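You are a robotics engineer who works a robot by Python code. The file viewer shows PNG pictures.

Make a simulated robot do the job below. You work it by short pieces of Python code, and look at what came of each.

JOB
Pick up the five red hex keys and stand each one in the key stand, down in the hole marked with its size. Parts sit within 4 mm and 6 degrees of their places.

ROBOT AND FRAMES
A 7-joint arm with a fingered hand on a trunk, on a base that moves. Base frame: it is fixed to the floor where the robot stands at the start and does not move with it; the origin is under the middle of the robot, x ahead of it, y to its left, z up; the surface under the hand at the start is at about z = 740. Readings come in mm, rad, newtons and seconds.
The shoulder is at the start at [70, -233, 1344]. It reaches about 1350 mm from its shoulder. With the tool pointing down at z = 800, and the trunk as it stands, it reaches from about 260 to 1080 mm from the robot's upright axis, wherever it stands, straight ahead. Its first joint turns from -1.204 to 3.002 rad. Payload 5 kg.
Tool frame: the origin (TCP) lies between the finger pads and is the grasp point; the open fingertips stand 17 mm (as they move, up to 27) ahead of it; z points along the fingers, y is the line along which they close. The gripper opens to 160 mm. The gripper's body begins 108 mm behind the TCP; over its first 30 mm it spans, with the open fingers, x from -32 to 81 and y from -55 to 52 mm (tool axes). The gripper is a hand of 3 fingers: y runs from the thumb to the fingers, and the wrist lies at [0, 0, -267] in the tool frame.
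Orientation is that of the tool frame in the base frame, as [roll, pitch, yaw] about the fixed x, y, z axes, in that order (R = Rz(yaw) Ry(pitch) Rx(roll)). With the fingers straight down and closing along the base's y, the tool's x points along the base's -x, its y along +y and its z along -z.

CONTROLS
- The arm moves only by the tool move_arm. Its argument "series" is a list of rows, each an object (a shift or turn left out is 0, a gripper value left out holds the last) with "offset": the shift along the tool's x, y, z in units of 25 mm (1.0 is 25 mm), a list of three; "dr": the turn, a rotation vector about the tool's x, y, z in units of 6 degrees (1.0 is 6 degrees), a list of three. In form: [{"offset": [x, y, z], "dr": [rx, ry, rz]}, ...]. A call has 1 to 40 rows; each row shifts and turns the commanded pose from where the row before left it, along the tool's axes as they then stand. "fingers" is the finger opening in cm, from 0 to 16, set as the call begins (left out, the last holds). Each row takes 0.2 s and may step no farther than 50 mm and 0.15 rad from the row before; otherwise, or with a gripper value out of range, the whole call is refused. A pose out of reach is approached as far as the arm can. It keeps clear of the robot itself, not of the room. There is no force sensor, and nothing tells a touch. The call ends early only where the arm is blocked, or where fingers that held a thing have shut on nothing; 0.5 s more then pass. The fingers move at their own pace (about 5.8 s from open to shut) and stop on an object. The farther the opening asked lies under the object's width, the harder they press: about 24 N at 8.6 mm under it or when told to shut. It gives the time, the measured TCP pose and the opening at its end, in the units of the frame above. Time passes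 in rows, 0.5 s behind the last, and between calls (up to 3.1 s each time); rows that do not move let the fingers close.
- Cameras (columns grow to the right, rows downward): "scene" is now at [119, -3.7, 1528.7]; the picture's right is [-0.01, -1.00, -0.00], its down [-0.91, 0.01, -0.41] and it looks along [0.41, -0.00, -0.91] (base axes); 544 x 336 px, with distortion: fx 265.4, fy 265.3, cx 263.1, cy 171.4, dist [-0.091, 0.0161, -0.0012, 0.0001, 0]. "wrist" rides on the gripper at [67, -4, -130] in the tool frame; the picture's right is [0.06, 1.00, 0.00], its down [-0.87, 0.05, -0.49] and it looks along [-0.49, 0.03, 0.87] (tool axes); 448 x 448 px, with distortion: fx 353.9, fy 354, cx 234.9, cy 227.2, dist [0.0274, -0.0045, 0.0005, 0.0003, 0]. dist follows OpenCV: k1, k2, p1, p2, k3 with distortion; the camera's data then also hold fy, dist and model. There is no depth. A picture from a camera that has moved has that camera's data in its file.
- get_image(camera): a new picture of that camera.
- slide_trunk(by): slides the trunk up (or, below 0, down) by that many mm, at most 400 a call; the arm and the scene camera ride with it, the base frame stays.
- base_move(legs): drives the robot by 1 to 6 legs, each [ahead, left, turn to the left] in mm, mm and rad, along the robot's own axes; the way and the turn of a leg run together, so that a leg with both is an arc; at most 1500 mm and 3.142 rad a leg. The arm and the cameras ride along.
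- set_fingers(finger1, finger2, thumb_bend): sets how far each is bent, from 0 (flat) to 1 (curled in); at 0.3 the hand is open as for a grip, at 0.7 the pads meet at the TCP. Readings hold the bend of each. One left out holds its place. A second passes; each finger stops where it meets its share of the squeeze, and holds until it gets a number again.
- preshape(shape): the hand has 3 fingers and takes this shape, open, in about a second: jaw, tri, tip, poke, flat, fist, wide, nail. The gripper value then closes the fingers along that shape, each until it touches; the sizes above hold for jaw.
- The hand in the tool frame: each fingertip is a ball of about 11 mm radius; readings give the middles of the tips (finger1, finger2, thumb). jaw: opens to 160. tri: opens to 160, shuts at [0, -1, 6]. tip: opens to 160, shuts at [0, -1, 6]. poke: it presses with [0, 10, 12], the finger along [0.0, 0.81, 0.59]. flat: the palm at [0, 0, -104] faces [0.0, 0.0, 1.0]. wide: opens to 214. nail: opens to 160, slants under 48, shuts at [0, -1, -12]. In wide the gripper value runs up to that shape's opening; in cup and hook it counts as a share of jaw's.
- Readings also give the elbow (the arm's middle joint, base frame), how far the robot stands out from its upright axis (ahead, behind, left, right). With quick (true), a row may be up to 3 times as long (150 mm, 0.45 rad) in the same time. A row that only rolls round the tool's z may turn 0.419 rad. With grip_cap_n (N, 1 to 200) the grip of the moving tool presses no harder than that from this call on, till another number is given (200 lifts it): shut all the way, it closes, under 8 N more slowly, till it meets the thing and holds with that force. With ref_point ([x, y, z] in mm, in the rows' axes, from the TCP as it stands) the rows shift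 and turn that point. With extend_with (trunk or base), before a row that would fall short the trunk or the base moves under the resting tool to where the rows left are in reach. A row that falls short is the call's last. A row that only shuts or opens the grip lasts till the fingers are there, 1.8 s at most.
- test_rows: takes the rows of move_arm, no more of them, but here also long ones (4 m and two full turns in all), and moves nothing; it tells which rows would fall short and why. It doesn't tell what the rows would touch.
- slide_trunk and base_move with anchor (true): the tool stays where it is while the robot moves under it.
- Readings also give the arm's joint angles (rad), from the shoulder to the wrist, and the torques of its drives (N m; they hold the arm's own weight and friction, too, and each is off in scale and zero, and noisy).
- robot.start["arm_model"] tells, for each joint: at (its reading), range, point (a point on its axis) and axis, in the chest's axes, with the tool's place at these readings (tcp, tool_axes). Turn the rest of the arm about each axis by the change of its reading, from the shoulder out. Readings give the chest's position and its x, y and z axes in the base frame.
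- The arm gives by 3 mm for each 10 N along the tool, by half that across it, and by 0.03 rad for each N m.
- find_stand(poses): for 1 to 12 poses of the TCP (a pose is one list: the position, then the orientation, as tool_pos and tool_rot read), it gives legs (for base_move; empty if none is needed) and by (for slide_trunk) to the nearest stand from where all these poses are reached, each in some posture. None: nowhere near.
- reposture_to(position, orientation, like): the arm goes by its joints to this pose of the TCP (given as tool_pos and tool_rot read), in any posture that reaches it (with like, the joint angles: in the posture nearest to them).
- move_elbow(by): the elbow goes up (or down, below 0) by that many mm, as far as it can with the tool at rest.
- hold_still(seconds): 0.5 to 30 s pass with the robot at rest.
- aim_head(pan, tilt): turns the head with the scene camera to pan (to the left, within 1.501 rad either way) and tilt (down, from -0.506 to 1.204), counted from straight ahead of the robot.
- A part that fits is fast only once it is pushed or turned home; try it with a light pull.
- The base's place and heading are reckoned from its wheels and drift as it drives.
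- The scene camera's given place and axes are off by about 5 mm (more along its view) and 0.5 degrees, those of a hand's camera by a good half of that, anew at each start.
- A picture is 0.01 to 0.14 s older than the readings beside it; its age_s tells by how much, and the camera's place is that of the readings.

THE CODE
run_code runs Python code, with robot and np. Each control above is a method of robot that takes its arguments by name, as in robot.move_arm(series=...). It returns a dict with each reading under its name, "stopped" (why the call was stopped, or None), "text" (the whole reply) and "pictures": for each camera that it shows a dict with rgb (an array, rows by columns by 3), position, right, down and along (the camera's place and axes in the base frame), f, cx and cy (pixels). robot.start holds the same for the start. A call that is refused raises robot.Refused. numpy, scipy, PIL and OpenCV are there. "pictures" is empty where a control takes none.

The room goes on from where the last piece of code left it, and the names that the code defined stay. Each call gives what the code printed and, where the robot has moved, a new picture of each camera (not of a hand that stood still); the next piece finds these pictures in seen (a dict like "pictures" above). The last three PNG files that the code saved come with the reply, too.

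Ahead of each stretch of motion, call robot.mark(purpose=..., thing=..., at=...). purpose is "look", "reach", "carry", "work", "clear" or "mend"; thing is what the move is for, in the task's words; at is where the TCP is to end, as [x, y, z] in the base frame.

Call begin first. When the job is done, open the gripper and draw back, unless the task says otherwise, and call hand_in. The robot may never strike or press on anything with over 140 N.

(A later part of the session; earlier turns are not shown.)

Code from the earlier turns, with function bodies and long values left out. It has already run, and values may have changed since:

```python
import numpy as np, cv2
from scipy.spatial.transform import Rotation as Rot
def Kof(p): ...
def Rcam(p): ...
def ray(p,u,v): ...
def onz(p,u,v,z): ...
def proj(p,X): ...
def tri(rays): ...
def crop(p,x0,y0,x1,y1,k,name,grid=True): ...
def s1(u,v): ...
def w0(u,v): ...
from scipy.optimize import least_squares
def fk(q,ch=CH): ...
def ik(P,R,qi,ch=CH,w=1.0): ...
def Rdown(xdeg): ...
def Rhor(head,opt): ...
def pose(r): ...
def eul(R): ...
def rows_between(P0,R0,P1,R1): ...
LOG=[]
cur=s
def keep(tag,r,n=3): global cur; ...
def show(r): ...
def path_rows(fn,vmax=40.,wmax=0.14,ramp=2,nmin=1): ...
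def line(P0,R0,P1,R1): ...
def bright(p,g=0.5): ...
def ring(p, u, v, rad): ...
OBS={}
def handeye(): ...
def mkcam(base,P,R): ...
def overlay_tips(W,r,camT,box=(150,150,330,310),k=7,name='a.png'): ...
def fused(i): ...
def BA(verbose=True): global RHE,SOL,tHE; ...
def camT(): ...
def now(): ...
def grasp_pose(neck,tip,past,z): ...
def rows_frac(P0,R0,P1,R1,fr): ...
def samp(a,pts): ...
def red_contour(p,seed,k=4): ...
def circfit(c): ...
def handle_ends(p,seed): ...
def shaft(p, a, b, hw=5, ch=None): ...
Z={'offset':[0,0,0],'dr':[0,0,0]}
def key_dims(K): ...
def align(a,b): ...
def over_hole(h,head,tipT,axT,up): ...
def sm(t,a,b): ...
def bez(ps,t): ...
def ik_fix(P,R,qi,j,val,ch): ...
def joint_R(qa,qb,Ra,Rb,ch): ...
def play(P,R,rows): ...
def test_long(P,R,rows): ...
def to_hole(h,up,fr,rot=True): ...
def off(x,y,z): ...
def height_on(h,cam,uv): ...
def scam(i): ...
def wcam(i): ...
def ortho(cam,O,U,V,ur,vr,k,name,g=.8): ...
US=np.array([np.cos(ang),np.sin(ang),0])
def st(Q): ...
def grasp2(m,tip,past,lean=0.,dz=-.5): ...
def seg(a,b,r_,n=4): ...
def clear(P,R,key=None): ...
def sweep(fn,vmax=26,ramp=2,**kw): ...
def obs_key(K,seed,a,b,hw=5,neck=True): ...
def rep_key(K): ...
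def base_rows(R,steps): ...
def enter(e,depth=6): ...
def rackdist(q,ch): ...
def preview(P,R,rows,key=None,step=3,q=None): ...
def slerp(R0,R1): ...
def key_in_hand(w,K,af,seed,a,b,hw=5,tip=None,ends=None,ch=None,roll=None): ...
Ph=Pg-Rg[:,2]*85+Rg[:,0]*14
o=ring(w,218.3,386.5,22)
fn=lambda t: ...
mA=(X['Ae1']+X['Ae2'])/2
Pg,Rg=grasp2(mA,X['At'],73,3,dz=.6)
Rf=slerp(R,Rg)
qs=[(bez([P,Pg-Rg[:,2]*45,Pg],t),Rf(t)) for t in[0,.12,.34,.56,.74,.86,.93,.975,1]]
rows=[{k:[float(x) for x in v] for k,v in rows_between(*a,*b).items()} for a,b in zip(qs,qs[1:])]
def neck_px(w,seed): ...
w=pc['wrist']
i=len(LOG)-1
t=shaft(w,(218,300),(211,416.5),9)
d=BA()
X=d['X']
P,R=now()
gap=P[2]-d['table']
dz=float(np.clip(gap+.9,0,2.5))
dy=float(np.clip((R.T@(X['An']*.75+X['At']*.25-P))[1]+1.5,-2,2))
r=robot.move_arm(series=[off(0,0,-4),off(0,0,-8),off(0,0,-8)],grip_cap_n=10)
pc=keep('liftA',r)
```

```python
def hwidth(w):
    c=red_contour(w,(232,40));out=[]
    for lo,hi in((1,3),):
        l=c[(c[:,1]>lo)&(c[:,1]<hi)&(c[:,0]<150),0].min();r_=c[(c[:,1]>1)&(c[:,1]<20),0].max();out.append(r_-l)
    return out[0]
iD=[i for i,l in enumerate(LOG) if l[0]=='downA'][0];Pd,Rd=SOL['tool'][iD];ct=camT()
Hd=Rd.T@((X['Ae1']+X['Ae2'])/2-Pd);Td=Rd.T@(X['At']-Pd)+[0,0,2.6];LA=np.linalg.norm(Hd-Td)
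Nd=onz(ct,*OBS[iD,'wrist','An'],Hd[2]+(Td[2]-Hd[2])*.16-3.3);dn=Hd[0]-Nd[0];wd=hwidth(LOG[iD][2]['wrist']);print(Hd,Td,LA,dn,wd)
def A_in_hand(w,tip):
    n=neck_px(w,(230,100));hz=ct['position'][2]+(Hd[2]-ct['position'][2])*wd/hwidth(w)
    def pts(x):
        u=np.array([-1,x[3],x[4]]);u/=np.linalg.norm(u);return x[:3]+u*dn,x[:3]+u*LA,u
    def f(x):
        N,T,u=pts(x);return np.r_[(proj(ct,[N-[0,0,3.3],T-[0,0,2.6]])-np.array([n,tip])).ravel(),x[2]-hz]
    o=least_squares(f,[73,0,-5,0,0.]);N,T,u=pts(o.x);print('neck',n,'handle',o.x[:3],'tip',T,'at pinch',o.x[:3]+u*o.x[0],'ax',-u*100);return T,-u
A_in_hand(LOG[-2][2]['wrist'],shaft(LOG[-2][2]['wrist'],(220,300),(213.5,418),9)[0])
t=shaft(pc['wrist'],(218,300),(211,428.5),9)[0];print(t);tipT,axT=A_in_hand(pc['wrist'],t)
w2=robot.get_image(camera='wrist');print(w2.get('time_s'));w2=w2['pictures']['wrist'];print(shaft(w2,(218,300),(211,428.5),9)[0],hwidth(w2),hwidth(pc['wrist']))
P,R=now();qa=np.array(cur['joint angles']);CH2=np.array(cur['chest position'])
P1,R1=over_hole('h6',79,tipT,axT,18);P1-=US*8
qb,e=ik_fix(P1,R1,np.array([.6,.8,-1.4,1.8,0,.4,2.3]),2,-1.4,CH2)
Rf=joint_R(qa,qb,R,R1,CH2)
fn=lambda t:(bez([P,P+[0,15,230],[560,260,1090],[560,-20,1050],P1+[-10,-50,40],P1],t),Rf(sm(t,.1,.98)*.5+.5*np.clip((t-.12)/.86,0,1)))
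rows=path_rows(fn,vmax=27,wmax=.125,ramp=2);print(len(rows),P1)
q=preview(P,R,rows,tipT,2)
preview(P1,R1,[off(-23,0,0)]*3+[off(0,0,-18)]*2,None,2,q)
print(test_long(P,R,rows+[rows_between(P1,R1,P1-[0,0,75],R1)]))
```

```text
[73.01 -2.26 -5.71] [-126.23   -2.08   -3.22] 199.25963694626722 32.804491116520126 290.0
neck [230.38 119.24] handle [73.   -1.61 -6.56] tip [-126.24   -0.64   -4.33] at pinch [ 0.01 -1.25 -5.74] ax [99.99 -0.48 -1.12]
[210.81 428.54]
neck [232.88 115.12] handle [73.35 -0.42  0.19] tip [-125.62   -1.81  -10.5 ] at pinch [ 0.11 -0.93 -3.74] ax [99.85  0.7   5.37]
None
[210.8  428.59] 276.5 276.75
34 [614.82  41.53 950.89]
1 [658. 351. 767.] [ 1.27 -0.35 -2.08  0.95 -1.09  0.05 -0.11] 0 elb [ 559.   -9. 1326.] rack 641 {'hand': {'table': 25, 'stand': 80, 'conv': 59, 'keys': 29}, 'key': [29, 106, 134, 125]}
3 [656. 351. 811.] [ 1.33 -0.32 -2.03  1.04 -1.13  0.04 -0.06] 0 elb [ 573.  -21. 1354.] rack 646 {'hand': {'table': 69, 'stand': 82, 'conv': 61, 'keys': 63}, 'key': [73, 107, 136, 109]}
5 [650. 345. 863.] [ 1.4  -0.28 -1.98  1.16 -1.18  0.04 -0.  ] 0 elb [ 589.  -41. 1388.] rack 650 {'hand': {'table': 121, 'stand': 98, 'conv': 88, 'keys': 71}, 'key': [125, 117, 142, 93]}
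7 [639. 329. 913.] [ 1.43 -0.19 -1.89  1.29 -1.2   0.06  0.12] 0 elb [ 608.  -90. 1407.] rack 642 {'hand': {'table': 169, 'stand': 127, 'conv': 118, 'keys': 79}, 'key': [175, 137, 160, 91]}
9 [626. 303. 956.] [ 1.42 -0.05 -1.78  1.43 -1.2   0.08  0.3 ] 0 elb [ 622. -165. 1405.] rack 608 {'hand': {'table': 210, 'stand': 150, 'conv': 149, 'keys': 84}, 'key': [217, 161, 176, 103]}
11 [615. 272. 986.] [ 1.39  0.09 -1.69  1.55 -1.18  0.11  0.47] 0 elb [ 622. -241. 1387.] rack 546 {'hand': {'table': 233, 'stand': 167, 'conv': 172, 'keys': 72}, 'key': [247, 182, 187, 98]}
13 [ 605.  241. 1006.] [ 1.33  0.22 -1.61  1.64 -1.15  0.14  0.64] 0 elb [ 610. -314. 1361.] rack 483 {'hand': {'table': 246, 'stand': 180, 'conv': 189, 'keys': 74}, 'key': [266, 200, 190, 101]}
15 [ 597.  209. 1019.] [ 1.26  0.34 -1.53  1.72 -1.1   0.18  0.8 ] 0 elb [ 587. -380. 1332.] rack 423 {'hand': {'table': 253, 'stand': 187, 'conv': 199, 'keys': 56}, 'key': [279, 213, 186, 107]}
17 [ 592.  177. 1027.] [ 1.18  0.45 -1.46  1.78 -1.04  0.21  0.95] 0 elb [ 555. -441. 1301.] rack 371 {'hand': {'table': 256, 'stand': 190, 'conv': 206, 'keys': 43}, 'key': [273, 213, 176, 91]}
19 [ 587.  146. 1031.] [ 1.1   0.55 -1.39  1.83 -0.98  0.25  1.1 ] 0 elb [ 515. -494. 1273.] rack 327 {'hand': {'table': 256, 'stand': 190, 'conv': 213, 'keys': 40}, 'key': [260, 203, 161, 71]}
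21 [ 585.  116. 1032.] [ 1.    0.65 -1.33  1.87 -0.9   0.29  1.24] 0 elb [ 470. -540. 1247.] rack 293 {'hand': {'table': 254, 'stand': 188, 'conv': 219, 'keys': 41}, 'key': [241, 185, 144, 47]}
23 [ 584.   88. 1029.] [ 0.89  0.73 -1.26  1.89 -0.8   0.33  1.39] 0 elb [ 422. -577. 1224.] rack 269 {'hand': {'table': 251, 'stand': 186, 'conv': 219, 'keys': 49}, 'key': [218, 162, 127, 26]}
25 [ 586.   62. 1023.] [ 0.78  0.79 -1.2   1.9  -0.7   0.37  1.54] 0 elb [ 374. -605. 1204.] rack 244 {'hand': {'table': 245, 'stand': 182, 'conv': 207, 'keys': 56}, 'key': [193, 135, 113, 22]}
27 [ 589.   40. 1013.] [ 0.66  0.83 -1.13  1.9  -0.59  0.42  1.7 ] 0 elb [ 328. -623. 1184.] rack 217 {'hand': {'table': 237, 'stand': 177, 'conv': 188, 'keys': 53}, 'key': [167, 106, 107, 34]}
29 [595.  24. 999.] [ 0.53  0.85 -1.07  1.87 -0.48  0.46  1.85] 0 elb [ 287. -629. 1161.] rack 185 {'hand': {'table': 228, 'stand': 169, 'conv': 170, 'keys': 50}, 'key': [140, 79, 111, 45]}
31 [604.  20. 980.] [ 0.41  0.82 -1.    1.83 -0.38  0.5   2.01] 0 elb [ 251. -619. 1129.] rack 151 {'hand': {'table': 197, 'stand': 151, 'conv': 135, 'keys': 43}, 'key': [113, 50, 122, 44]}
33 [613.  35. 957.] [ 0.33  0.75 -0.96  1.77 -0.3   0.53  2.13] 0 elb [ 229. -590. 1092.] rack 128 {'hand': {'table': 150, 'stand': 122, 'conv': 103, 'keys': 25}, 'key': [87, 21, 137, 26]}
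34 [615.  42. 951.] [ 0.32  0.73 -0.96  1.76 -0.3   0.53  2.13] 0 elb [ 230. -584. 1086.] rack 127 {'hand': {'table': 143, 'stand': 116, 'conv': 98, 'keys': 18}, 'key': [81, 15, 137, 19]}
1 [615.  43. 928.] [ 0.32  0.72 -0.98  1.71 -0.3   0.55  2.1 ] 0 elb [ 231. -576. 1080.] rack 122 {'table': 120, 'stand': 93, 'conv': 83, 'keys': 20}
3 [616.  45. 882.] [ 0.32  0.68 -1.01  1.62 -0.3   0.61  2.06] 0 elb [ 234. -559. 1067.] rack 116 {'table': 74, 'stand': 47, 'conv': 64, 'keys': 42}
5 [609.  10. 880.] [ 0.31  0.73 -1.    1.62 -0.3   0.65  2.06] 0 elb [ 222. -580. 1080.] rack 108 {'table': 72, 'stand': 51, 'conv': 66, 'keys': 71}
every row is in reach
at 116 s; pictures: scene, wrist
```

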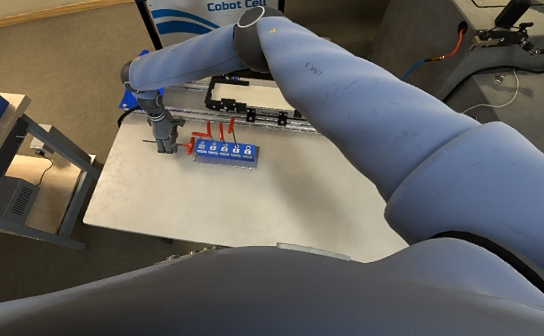

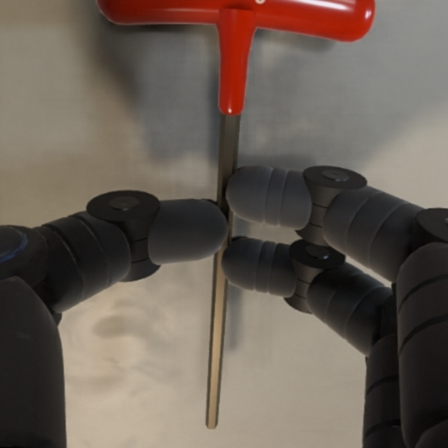

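```python
r=robot.hold_still(seconds=1.5);pc=keep('holdA',r);show(r)
t=shaft(pc['wrist'],(218,300),(211,428.5),9)[0];print(t);tipT,axT=A_in_hand(pc['wrist'],t)
crop(bright(pc['wrist'],.45),170,150,290,310,7,'a.png')
```

```text
stopped None
time_s 118.0
tool_pos [656.9, 350.9, 758.9]
tool_rot [3.09, -0.003, -1.669]
grip_width 0.1
bend [0.75, 0.75, 0.84]
fingertips [[14.5, 9.1, -13.1], [-15.3, 8.8, -12.1], [-0.6, -11.6, -13.0]]
joint angles [1.269, -0.349, -2.079, 0.949, -1.089, 0.038, -0.101]
joint torques [47.37, -1.06, 7.7, -2.89, -0.16, 0.05, 0.42]
elbow [556.3, -11.4, 1325.6]
chest position [6.1, 0.5, 1493.7]
robot x, y, heading [-2.7, 1.5, 0.004]
[212.11 427.61]
neck [231.85 115.45] handle [73.24 -0.96 -0.04] tip [-125.77   -1.13   -9.87] at pinch [ 0.09 -1.02 -3.65] ax [99.88  0.09  4.93]
at 118 s; pictures: scene, wrist, a.png
```

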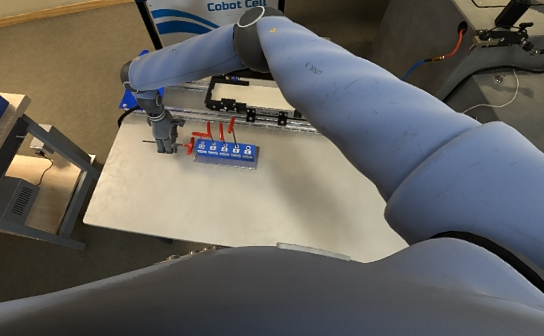

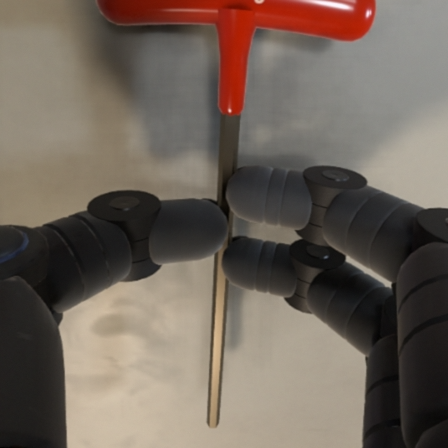

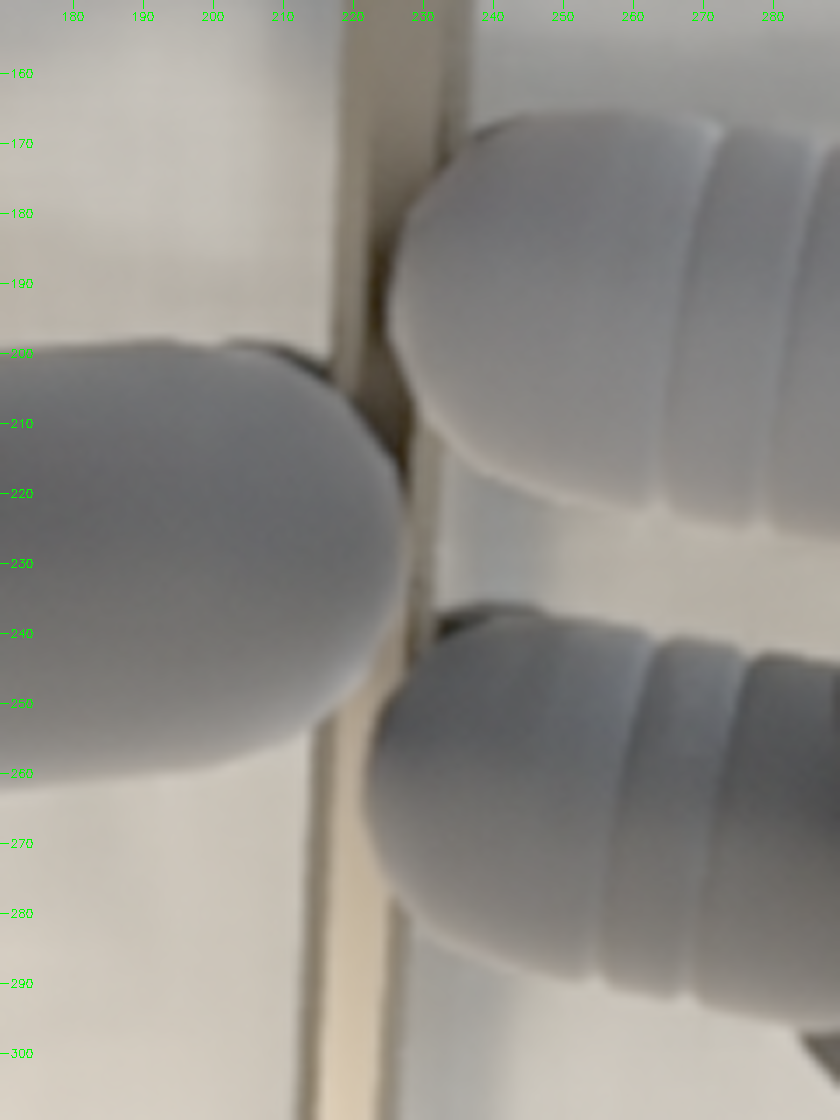

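```python
P,R=now();qa=np.array(cur['joint angles'])
P1,R1=over_hole('h6',79,tipT*.5+np.array([-125.8,-1.1,-6])*.5,axT*.5+np.array([.5,0,.005]),20);P1-=US*9
qb,e=ik_fix(P1,R1,np.array([.6,.8,-1.4,1.8,0,.4,2.3]),2,-1.4,CH2)
Rf=joint_R(qa,qb,R,R1,CH2)
fn=lambda t:(bez([P,P+[0,15,230],[530,260,1090],[520,-35,1055],P1+[-15,-55,40],P1],t),Rf(sm(t,.1,.98)*.5+.5*np.clip((t-.12)/.86,0,1)))
rows=path_rows(fn,vmax=26,wmax=.125,ramp=3);print(len(rows),P1)
cl=[clear(p,r_,tipT) for p,r_ in play(P,R,rows)];print([c['key'][3] for c in cl],[c['hand']['keys'] for c in cl])
tt=test_long(P,R,rows);print(tt)
if tt.startswith('every') and len(rows)<=40 and min(c['key'][3] for c in cl)>14:
    r=robot.move_arm(series=rows);pc=keep('aboveA',r);show(r)
    w=pc['wrist'];crop(w,175,365,255,448,10,'b.png');crop(w,70,0,390,260,4,'a.png')
```

```text
35 [614.9   40.96 952.85]
[126, 126, 116, 104, 96, 91, 90, 93, 98, 102, 100, 101, 103, 106, 109, 107, 99, 89, 76, 62, 47, 34, 23, 18, 21, 29, 38, 46, 52, 55, 53, 46, 35, 25, 20] [28, 37, 52, 69, 73, 71, 76, 83, 86, 79, 73, 71, 73, 73, 62, 54, 49, 47, 47, 49, 52, 57, 63, 68, 67, 64, 62, 60, 58, 55, 51, 43, 33, 24, 18]
every row is in reach
stopped None
time_s 125.9
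tool_pos [616.4, 42.4, 951.9]
tool_rot [-0.057, -1.542, -1.707]
grip_width 0.1
bend [0.75, 0.75, 0.84]
fingertips [[14.5, 9.1, -13.1], [-15.3, 8.8, -12.1], [-0.6, -11.6, -13.0]]
joint angles [0.351, 0.747, -1.002, 1.785, -0.279, 0.485, 2.157]
joint torques [26.02, 26.39, 7.68, 12.83, 1.88, 1.44, 0.52]
elbow [237.8, -593.0, 1090.8]
chest position [3.6, -5.1, 1493.3]
robot x, y, heading [-2.7, 1.5, 0.004]
at 126 s; pictures: scene, wrist, b.png, a.png
```

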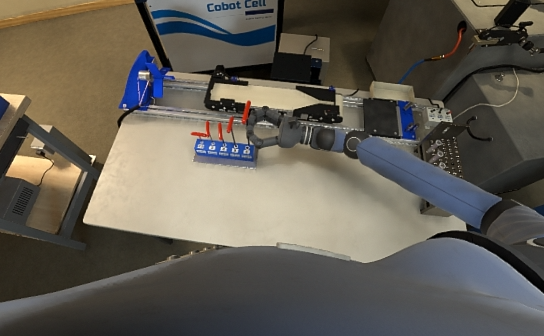

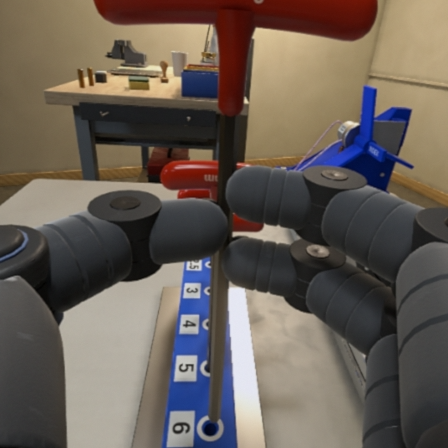

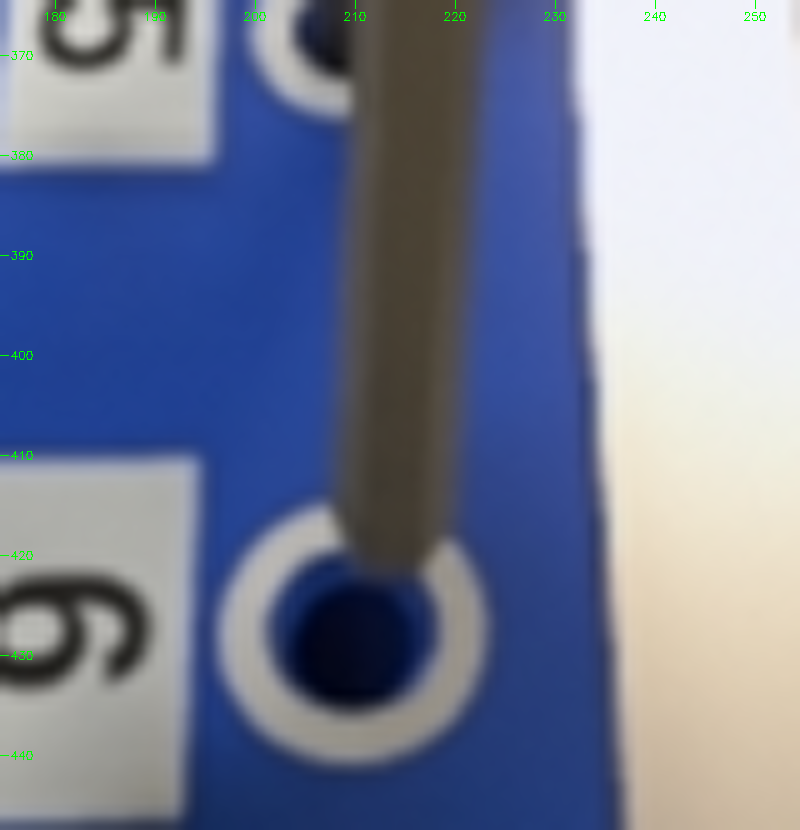

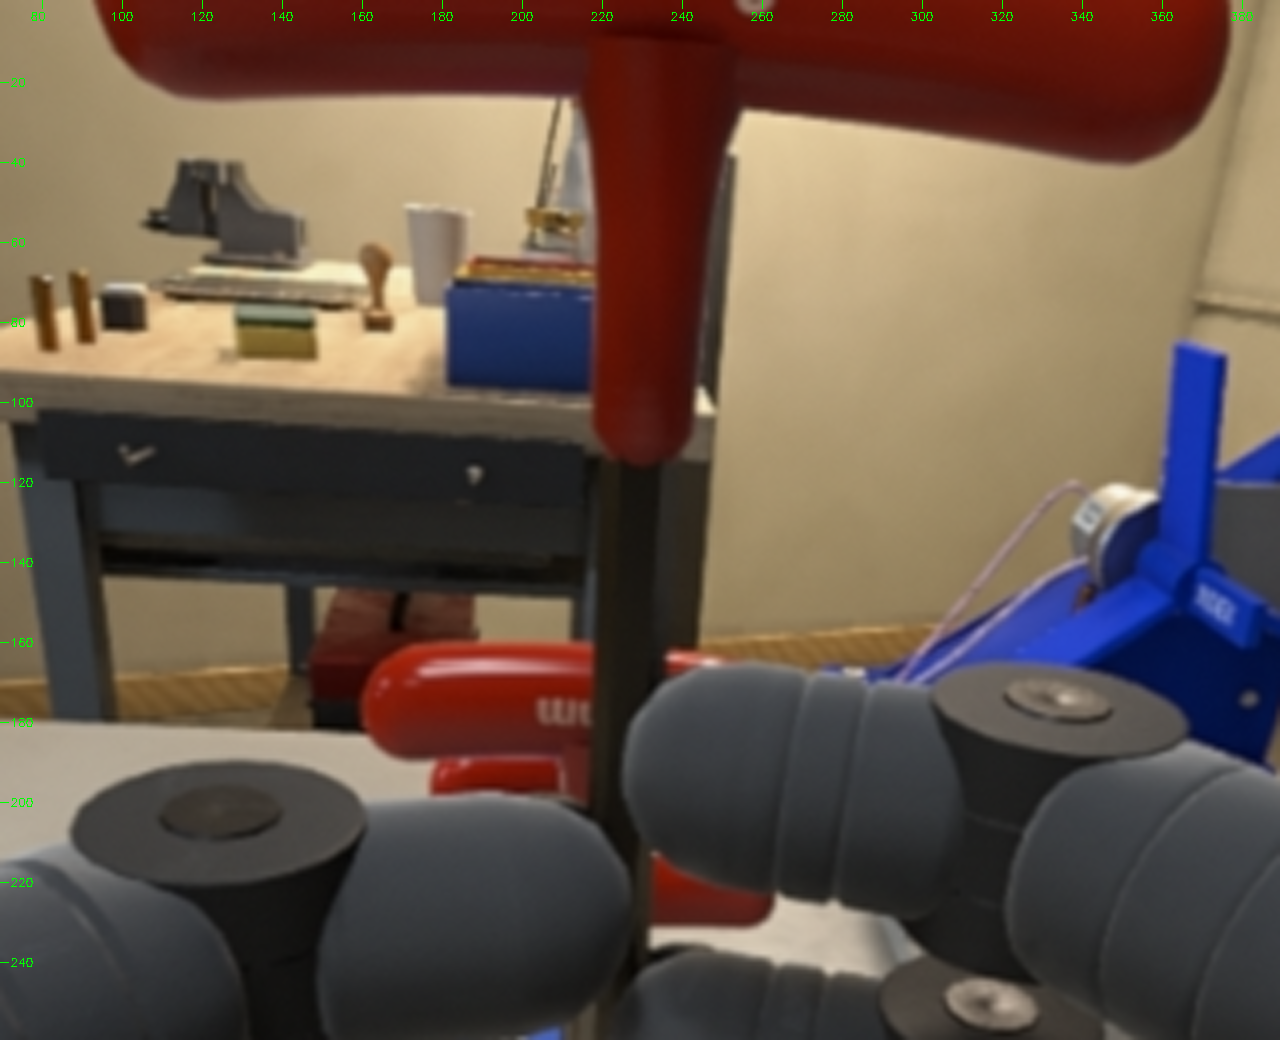

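```python
i=len(LOG)-1;OBS[i,'wrist','h6']=np.array([209.8,427.6])
d=BA(False);X=d['X'];ct=camT()
tipT,axT=A_in_hand(w,np.array([212.9,422.3]))
P,R=now();print('tip-hole',P+R@tipT-X['h6'],R@axT*100,P-fused(i)[0])
r=robot.move_arm(series=to_hole('h6',5,[.25,.6,.87,1]));pc=keep('nearA',r);show(r)
w=pc['wrist'];crop(w,185,390,245,448,14,'a.png')
P,R=now();print('hole in tool',R.T@(X['h6']-P),proj(camT(),R.T@(X['h6']-P)),'axis',R@axT*100)
```

```text
neck [229.75 116.34] handle [73.23 -1.87 -2.44] tip [-125.98   -0.86   -6.79] at pinch [ 0.02 -1.5  -4.04] ax [99.97 -0.51  2.18]
tip-hole [ 0.26 -6.97 19.33] [ -0.48  -0.75 100.  ] [0.03 0.26 0.17]
move [  0.35   7.92 -14.36]
stopped None
time_s 127.0
tool_pos [616.0, 48.6, 937.3]
tool_rot [-0.091, -1.55, -1.673]
grip_width 0.1
bend [0.75, 0.75, 0.84]
fingertips [[14.5, 9.1, -13.1], [-15.3, 8.8, -12.1], [-0.6, -11.6, -13.0]]
joint angles [0.353, 0.73, -1.011, 1.761, -0.283, 0.485, 2.14]
joint torques [25.82, 24.91, 7.11, 13.15, 2.01, 1.45, 0.44]
elbow [240.9, -583.1, 1087.4]
chest position [3.6, -5.1, 1493.3]
robot x, y, heading [-2.7, 1.5, 0.004]
hole in tool [-130.75   -1.32   -6.1 ] [[212.05 421.71]] axis [ -0.25   0.07 100.  ]
at 127 s; pictures: scene, wrist, a.png
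```

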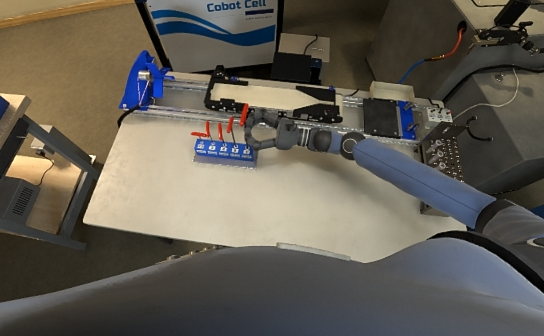

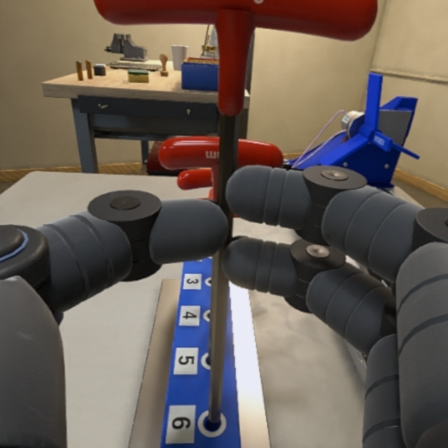

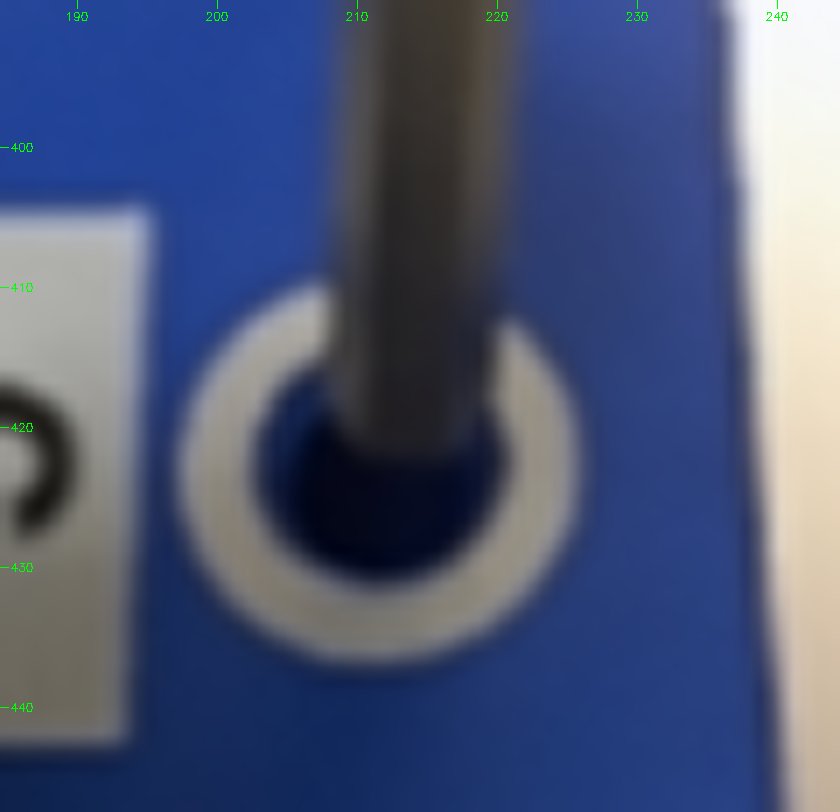

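```python
i=len(LOG)-1;OBS[i,'wrist','h6']=np.array([211.6,422.8])
d=BA(False);X=d['X'];ct=camT()
tipT,axT=A_in_hand(w,np.array([213.6,422.4]))
P,R=now();e=P+R@tipT-X['h6'];print('tip-hole',e,R@axT*100)
n0=neck_px(w,(230,100));tq0=np.array(cur['joint torques'])
r=robot.move_arm(series=enter(e,7));pc=keep('inA',r);show(r)
w=pc['wrist'];crop(w,185,380,245,440,14,'a.png');n1=neck_px(w,(230,100));dt=np.array(r['joint torques'])-tq0;print(n0,n1,dt)
if abs(n1[1]-n0[1])<1.5 and dt[4]+dt[5]>-.7:
    P,R=now();e=P+R@tipT-X['h6'];print(e);rest=52.3+e[2]
    r=robot.move_arm(series=base_rows(R,[[0,0,-rest*f] for f in(.12,.2,.22,.2,.14,.08,.04)]));pc=keep('deepA',r);show(r)
    w=pc['wrist'];crop(w,70,0,390,448,2.6,'b.png');P,R=now();print(P+R@tipT-X['h6'])
```

```text
neck [229.5  116.31] handle [73.24 -2.03 -2.55] tip [-125.97   -0.46   -6.81] at pinch [ 0.02 -1.45 -4.12] ax [99.97 -0.79  2.14]
tip-hole [ 0.99 -0.6   5.06] [ -0.57   0.04 100.  ]
stopped None
time_s 128.4
tool_pos [615.0, 50.1, 925.7]
tool_rot [-0.078, -1.548, -1.685]
grip_width 0.1
bend [0.75, 0.75, 0.85]
fingertips [[14.5, 9.1, -13.1], [-15.3, 8.8, -12.1], [-0.6, -11.6, -13.0]]
joint angles [0.354, 0.724, -1.031, 1.738, -0.271, 0.499, 2.131]
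joint torques [25.62, 24.79, 8.37, 12.56, 1.97, 1.54, 0.41]
elbow [240.8, -579.7, 1084.1]
chest position [5.0, -5.7, 1493.9]
robot x, y, heading [-2.7, 1.5, 0.004]
[229.5  116.31] [221.62 124.5 ] [-0.2  -0.12  1.26 -0.59 -0.04  0.09 -0.03]
at 128 s; pictures: scene, wrist, a.png
```

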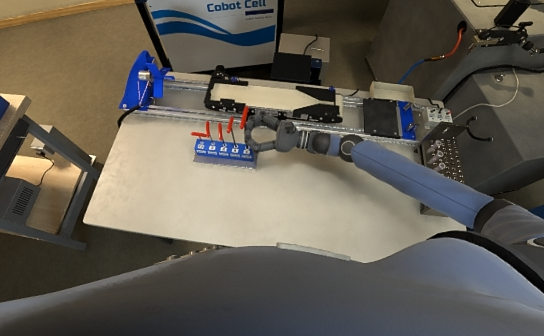

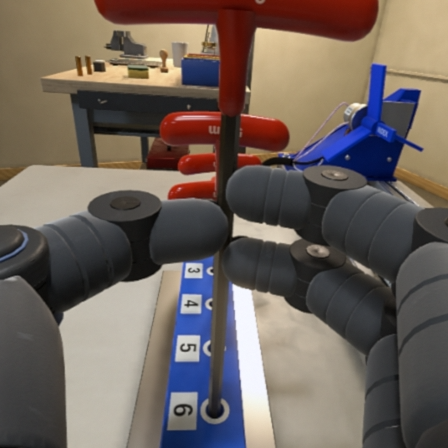

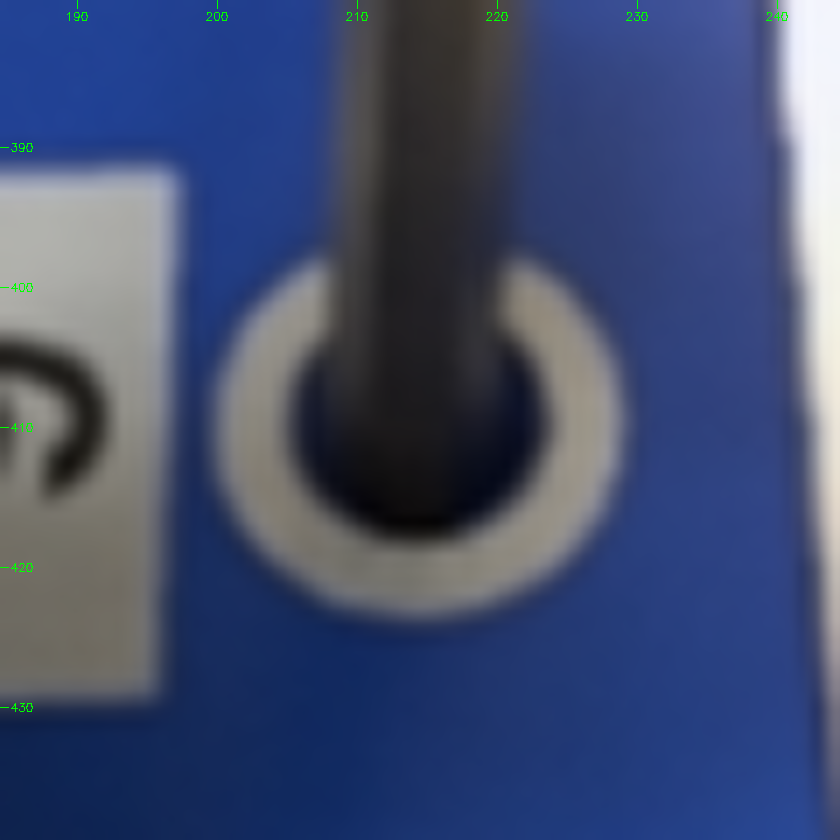

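```python
i=len(LOG)-1;OBS[i,'wrist','h6']=np.array([214.4,409.9])
d=BA(False);X=d['X']
P,R=now();e=P+R@tipT-X['h6'];print(e);rest=52.4+e[2]
r=robot.move_arm(series=base_rows(R,[[(.3-e[0])*f,-e[1]*f,-rest*f] for f in(.12,.2,.22,.2,.14,.08,.04)]));pc=keep('deepA',r);show(r)
w=pc['wrist'];crop(w,70,0,390,448,2.6,'b.png');P,R=now();print(P+R@tipT-X['h6'])
```

```text
[-0.05  0.08 -7.04]
stopped None
time_s 130.1
tool_pos [615.3, 49.6, 880.7]
tool_rot [-0.089, -1.548, -1.673]
grip_width 0.1
bend [0.75, 0.75, 0.85]
fingertips [[14.5, 9.1, -13.1], [-15.3, 8.8, -12.1], [-0.6, -11.6, -13.0]]
joint angles [0.346, 0.688, -1.049, 1.644, -0.276, 0.557, 2.08]
joint torques [25.16, 24.76, 6.89, 12.66, 1.7, 1.48, 0.35]
elbow [240.0, -566.8, 1071.9]
chest position [4.9, -5.6, 1493.9]
robot x, y, heading [-2.7, 1.5, 0.004]
[ -0.28   0.36 -51.91]
at 130 s; pictures: scene, wrist, b.png
```

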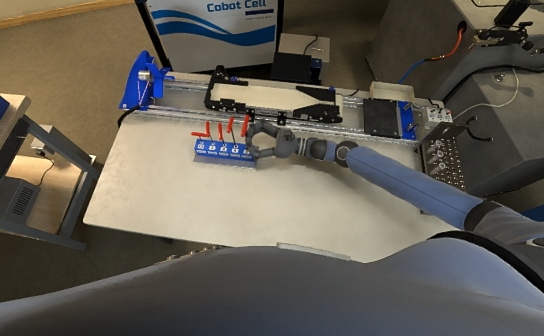

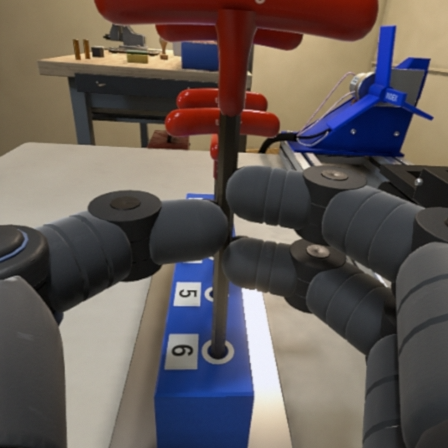

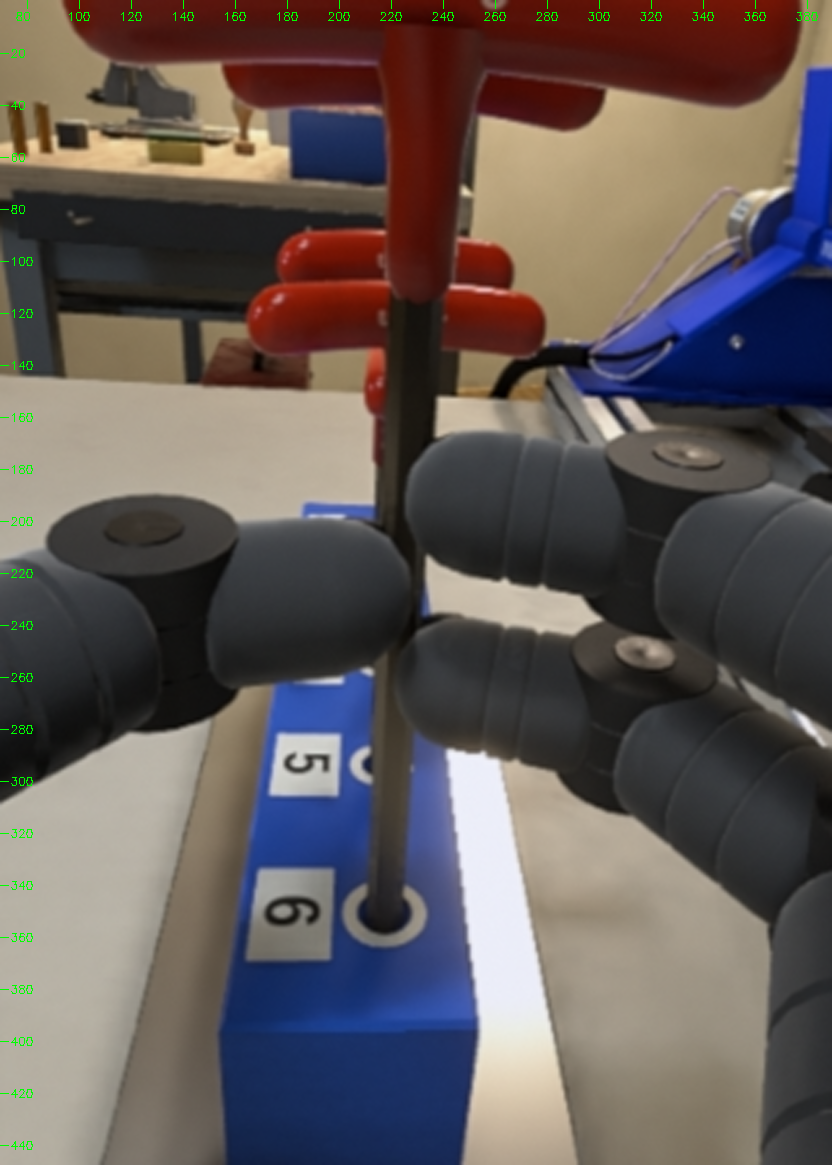

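```python
P,R=now();Pend=P-R[:,2]*150+[-15,0,85];Rend=R@Rot.from_rotvec([0,-np.radians(10),0]).as_matrix()
robot.mark(purpose='clear',thing='6 mm red hex key',at=[float(v) for v in Pend])
r=robot.move_arm(series=[Z,off(0,0,-5),off(1,0,-10),off(3,0,-12),off(6,0,-10)],fingers=2.2);pc=keep('outA',r);show(r)
crop(pc['wrist'],100,0,350,448,2.6,'a.png')
P,R=now();Rf=slerp(R,Rend);print(Rend[:,2])
fn=lambda t:(bez([P,P-R[:,2]*50+[0,0,35],Pend],t),Rf(t))
rows=path_rows(fn,vmax=20,ramp=2);q=preview(P,R,rows,step=2);tt=test_long(P,R,rows);print(tt)
if tt.startswith('every') and rackdist(q,np.array(cur['chest position']))>110:
    r=robot.move_arm(series=rows,fingers=16);pc=keep('end',r,5);show(r)
    crop(pc['wrist'],0,0,448,448,2.6,'b.png');crop(pc['scene'],170,95,290,175,10,'c.png')
```

```text
stopped None
time_s 132.5
tool_pos [609.8, 12.0, 889.8]
tool_rot [-0.068, -1.55, -1.7]
grip_width 19.6
bend [0.7, 0.7, 0.55]
fingertips [[15.3, 21.4, -11.4], [-14.7, 20.6, -11.5], [0.8, -22.9, -13.0]]
joint angles [0.335, 0.75, -1.04, 1.679, -0.264, 0.583, 2.1]
joint torques [24.15, 26.29, 6.37, 11.23, 1.52, 1.35, 0.46]
elbow [230.6, -590.0, 1092.5]
chest position [4.2, -6.8, 1493.7]
robot x, y, heading [-2.7, 1.5, 0.004]
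[ 0.19  0.97 -0.15]
1 [608.   7. 894.] [ 0.34  0.76 -1.04  1.68 -0.27  0.58  2.11] 0 elb [ 229. -599. 1094.] rack 109 {'table': 101, 'stand': 65, 'conv': 70, 'keys': 64}
3 [602. -19. 912.] [ 0.34  0.82 -1.02  1.75 -0.28  0.54  2.14] 0 elb [ 221. -627. 1118.] rack 117 {'table': 129, 'stand': 94, 'conv': 81, 'keys': 82}
5 [591. -50. 933.] [ 0.33  0.9  -1.    1.82 -0.3   0.51  2.17] 0 elb [ 210. -658. 1148.] rack 130 {'table': 157, 'stand': 131, 'conv': 99, 'keys': 110}
7 [579. -82. 953.] [ 0.33  0.98 -0.99  1.89 -0.31  0.48  2.2 ] 0 elb [ 197. -687. 1180.] rack 145 {'table': 183, 'stand': 168, 'conv': 120, 'keys': 143}
9 [572. -97. 963.] [ 0.32  1.02 -0.98  1.92 -0.31  0.47  2.22] 0 elb [ 190. -700. 1197.] rack 154 {'table': 196, 'stand': 187, 'conv': 131, 'keys': 160}
every row is in reach
stopped None
time_s 134.8
tool_pos [571.6, -97.0, 961.4]
tool_rot [-3.107, -1.426, 1.351]
grip_width 159.4
bend [0.3, 0.3, 0.3]
fingertips [[14.6, 91.5, 6.3], [-15.2, 90.3, 6.4], [-0.6, -93.6, 5.6]]
joint angles [0.318, 1.025, -0.974, 1.932, -0.312, 0.475, 2.211]
joint torques [21.1, 36.14, 8.16, 9.24, 2.12, 1.28, 0.35]
elbow [189.0, -698.7, 1196.1]
chest position [3.3, -7.9, 1492.7]
robot x, y, heading [-2.7, 1.5, 0.004]
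at 135 s; pictures: scene, wrist, a.png, b.png, c.png
```

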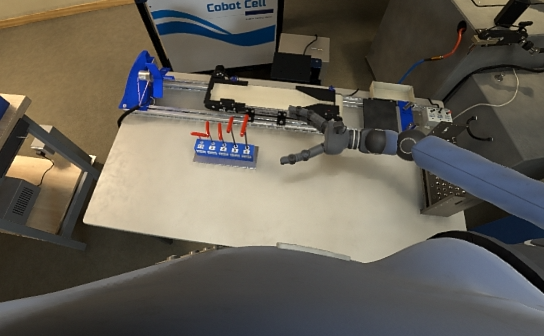

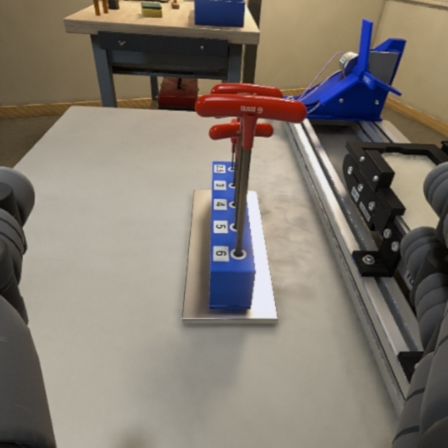

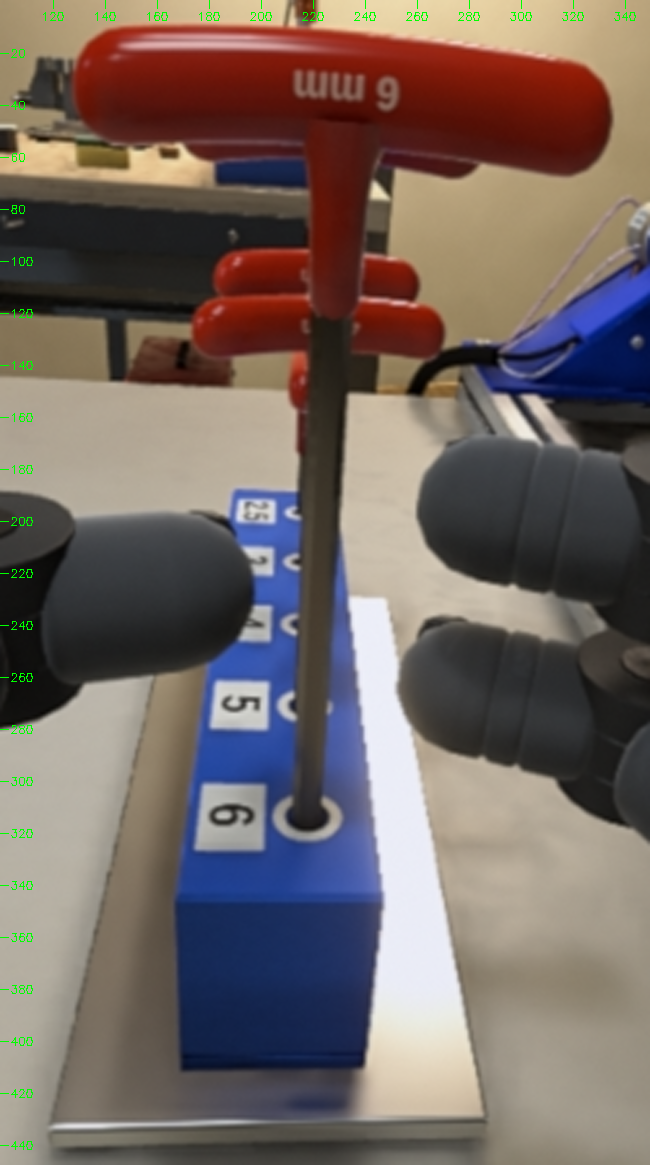

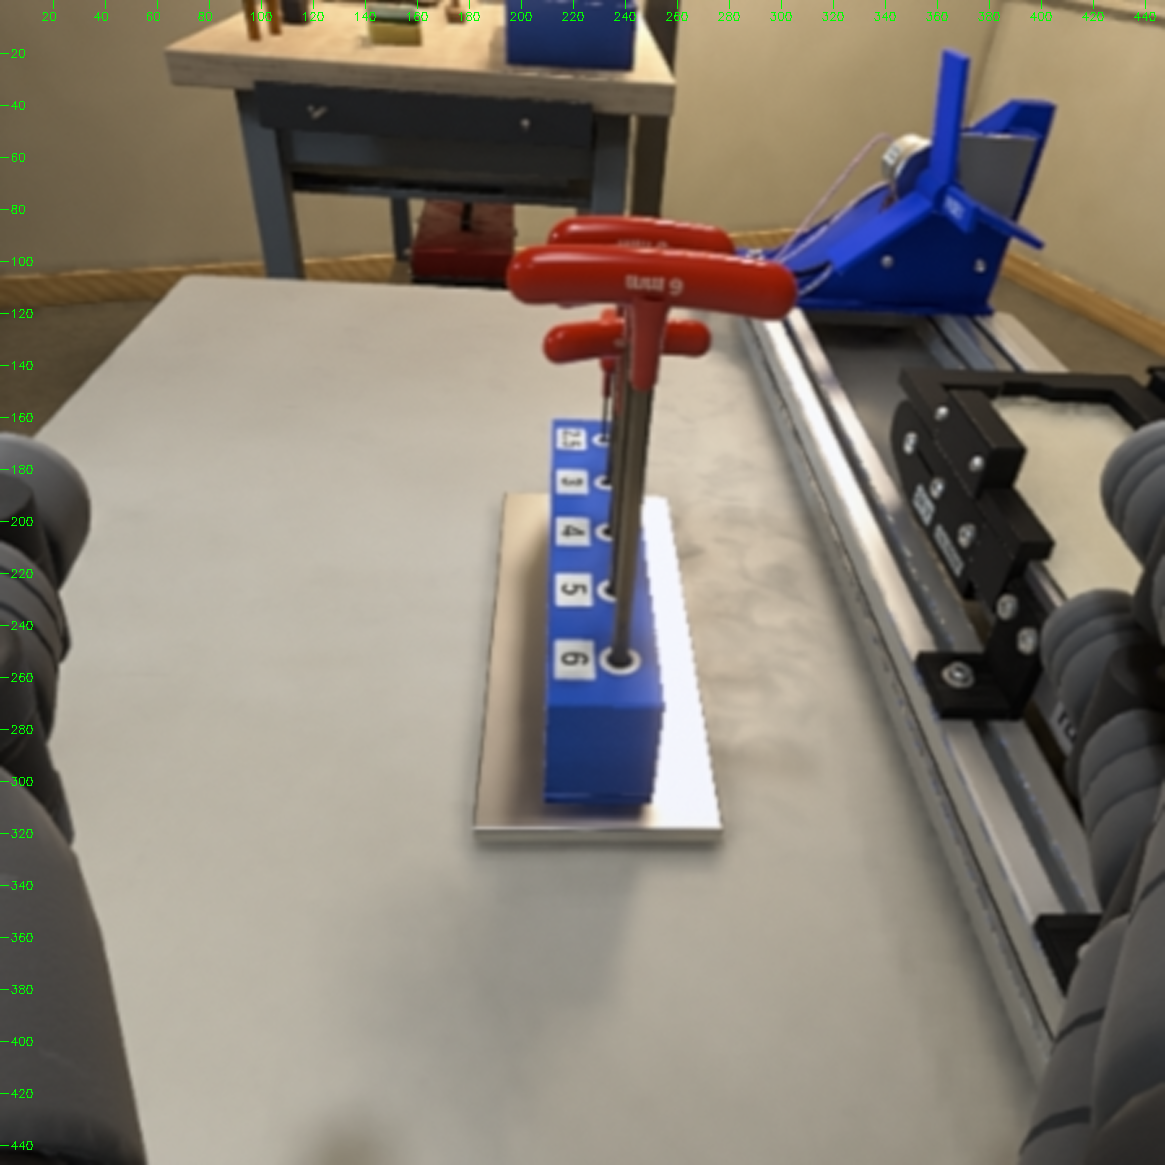

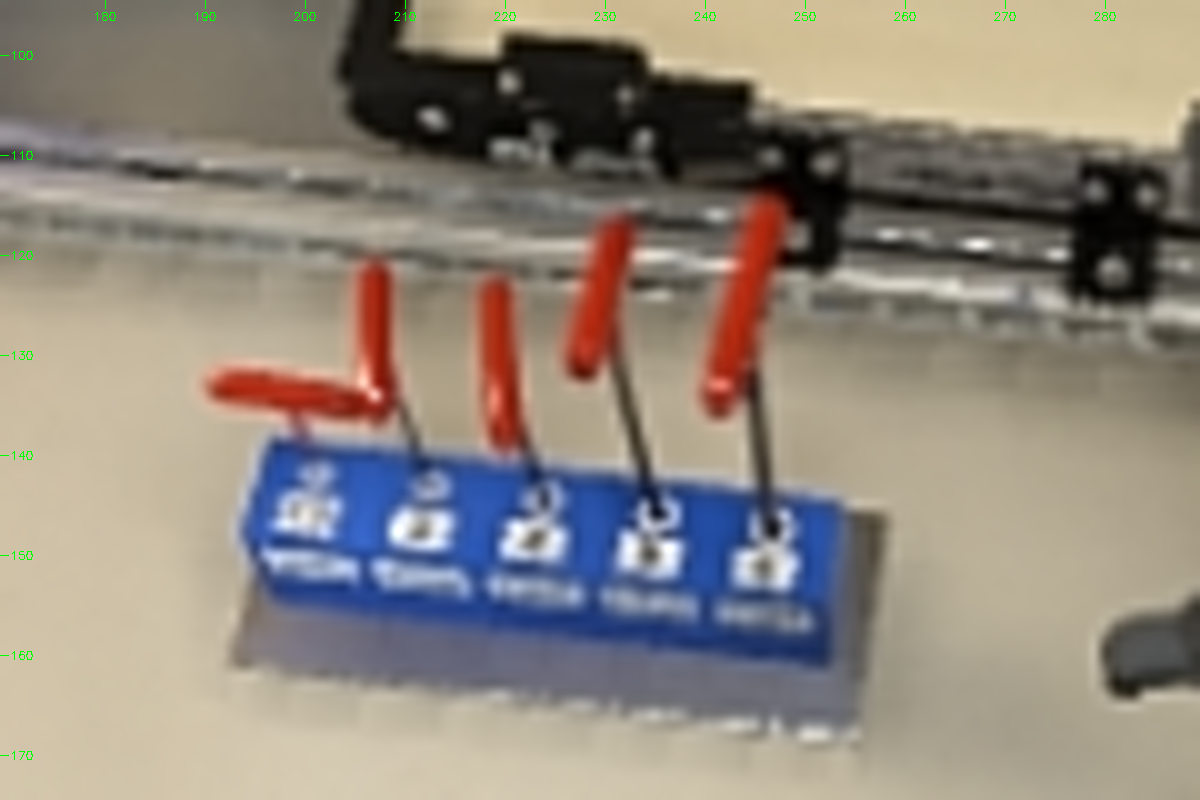

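```python
ix={l[0]:i for i,l in enumerate(LOG)}
OBS[ix['outA'],'wrist','h6']=np.array([217.6,313.8]);d=BA(False);X=d['X']
sc=scam(ix['end'])
sh=np.mean([proj(sc,X[h])[0]-uv for h,uv in(('h2.5',(201.1,141.9)),('h3',(212.6,143.2)),('h4',(223.9,144.4)),('h5',(235.2,145.7)),('h6',(246.7,147.1)))],0);print('scene shift of holes px',sh,'h6 in last wrist picture',proj(wcam(ix['end']),X['h6']))
for K,h,tag,uvw,uvs in(('E','h2.5','outE',(222,168),(198.3,133.9)),('B','h3','outB',(224.5,99),(207.0,128.4)),('C','h4','outC',(229.5,101),(219.5,130.7)),('D','h5','outD',(228,57),(229.4,124.1)),('A','h6','outA',(232,34),(243.8,124.8))):
    Q,e=tri([ray(wcam(ix[tag]),*uvw),ray(sc,*(np.array(uvs)+sh))]);v=Q-X[h]
    print(h,'depth %.1f'%(key_dims(K)[1]+1.2-v[2]),'lean %.1f deg'%np.degrees(np.arctan2(np.hypot(*v[:2]),v[2]+26)),'miss %.1f'%e[0])
```

```text
scene shift of holes px [-0.01  0.23] h6 in last wrist picture [[238.52 253.44]]
h2.5 depth 52.0 lean 1.4 deg miss 0.1
h3 depth 52.9 lean 1.5 deg miss 0.4
h4 depth 51.6 lean 1.4 deg miss 0.9
h5 depth 51.9 lean 1.8 deg miss 0.7
h6 depth 52.2 lean 0.5 deg miss 0.5
at 135 s; pictures: none, as the robot has not moved
```

Request:
hand_in()

```text
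Handed in.
```

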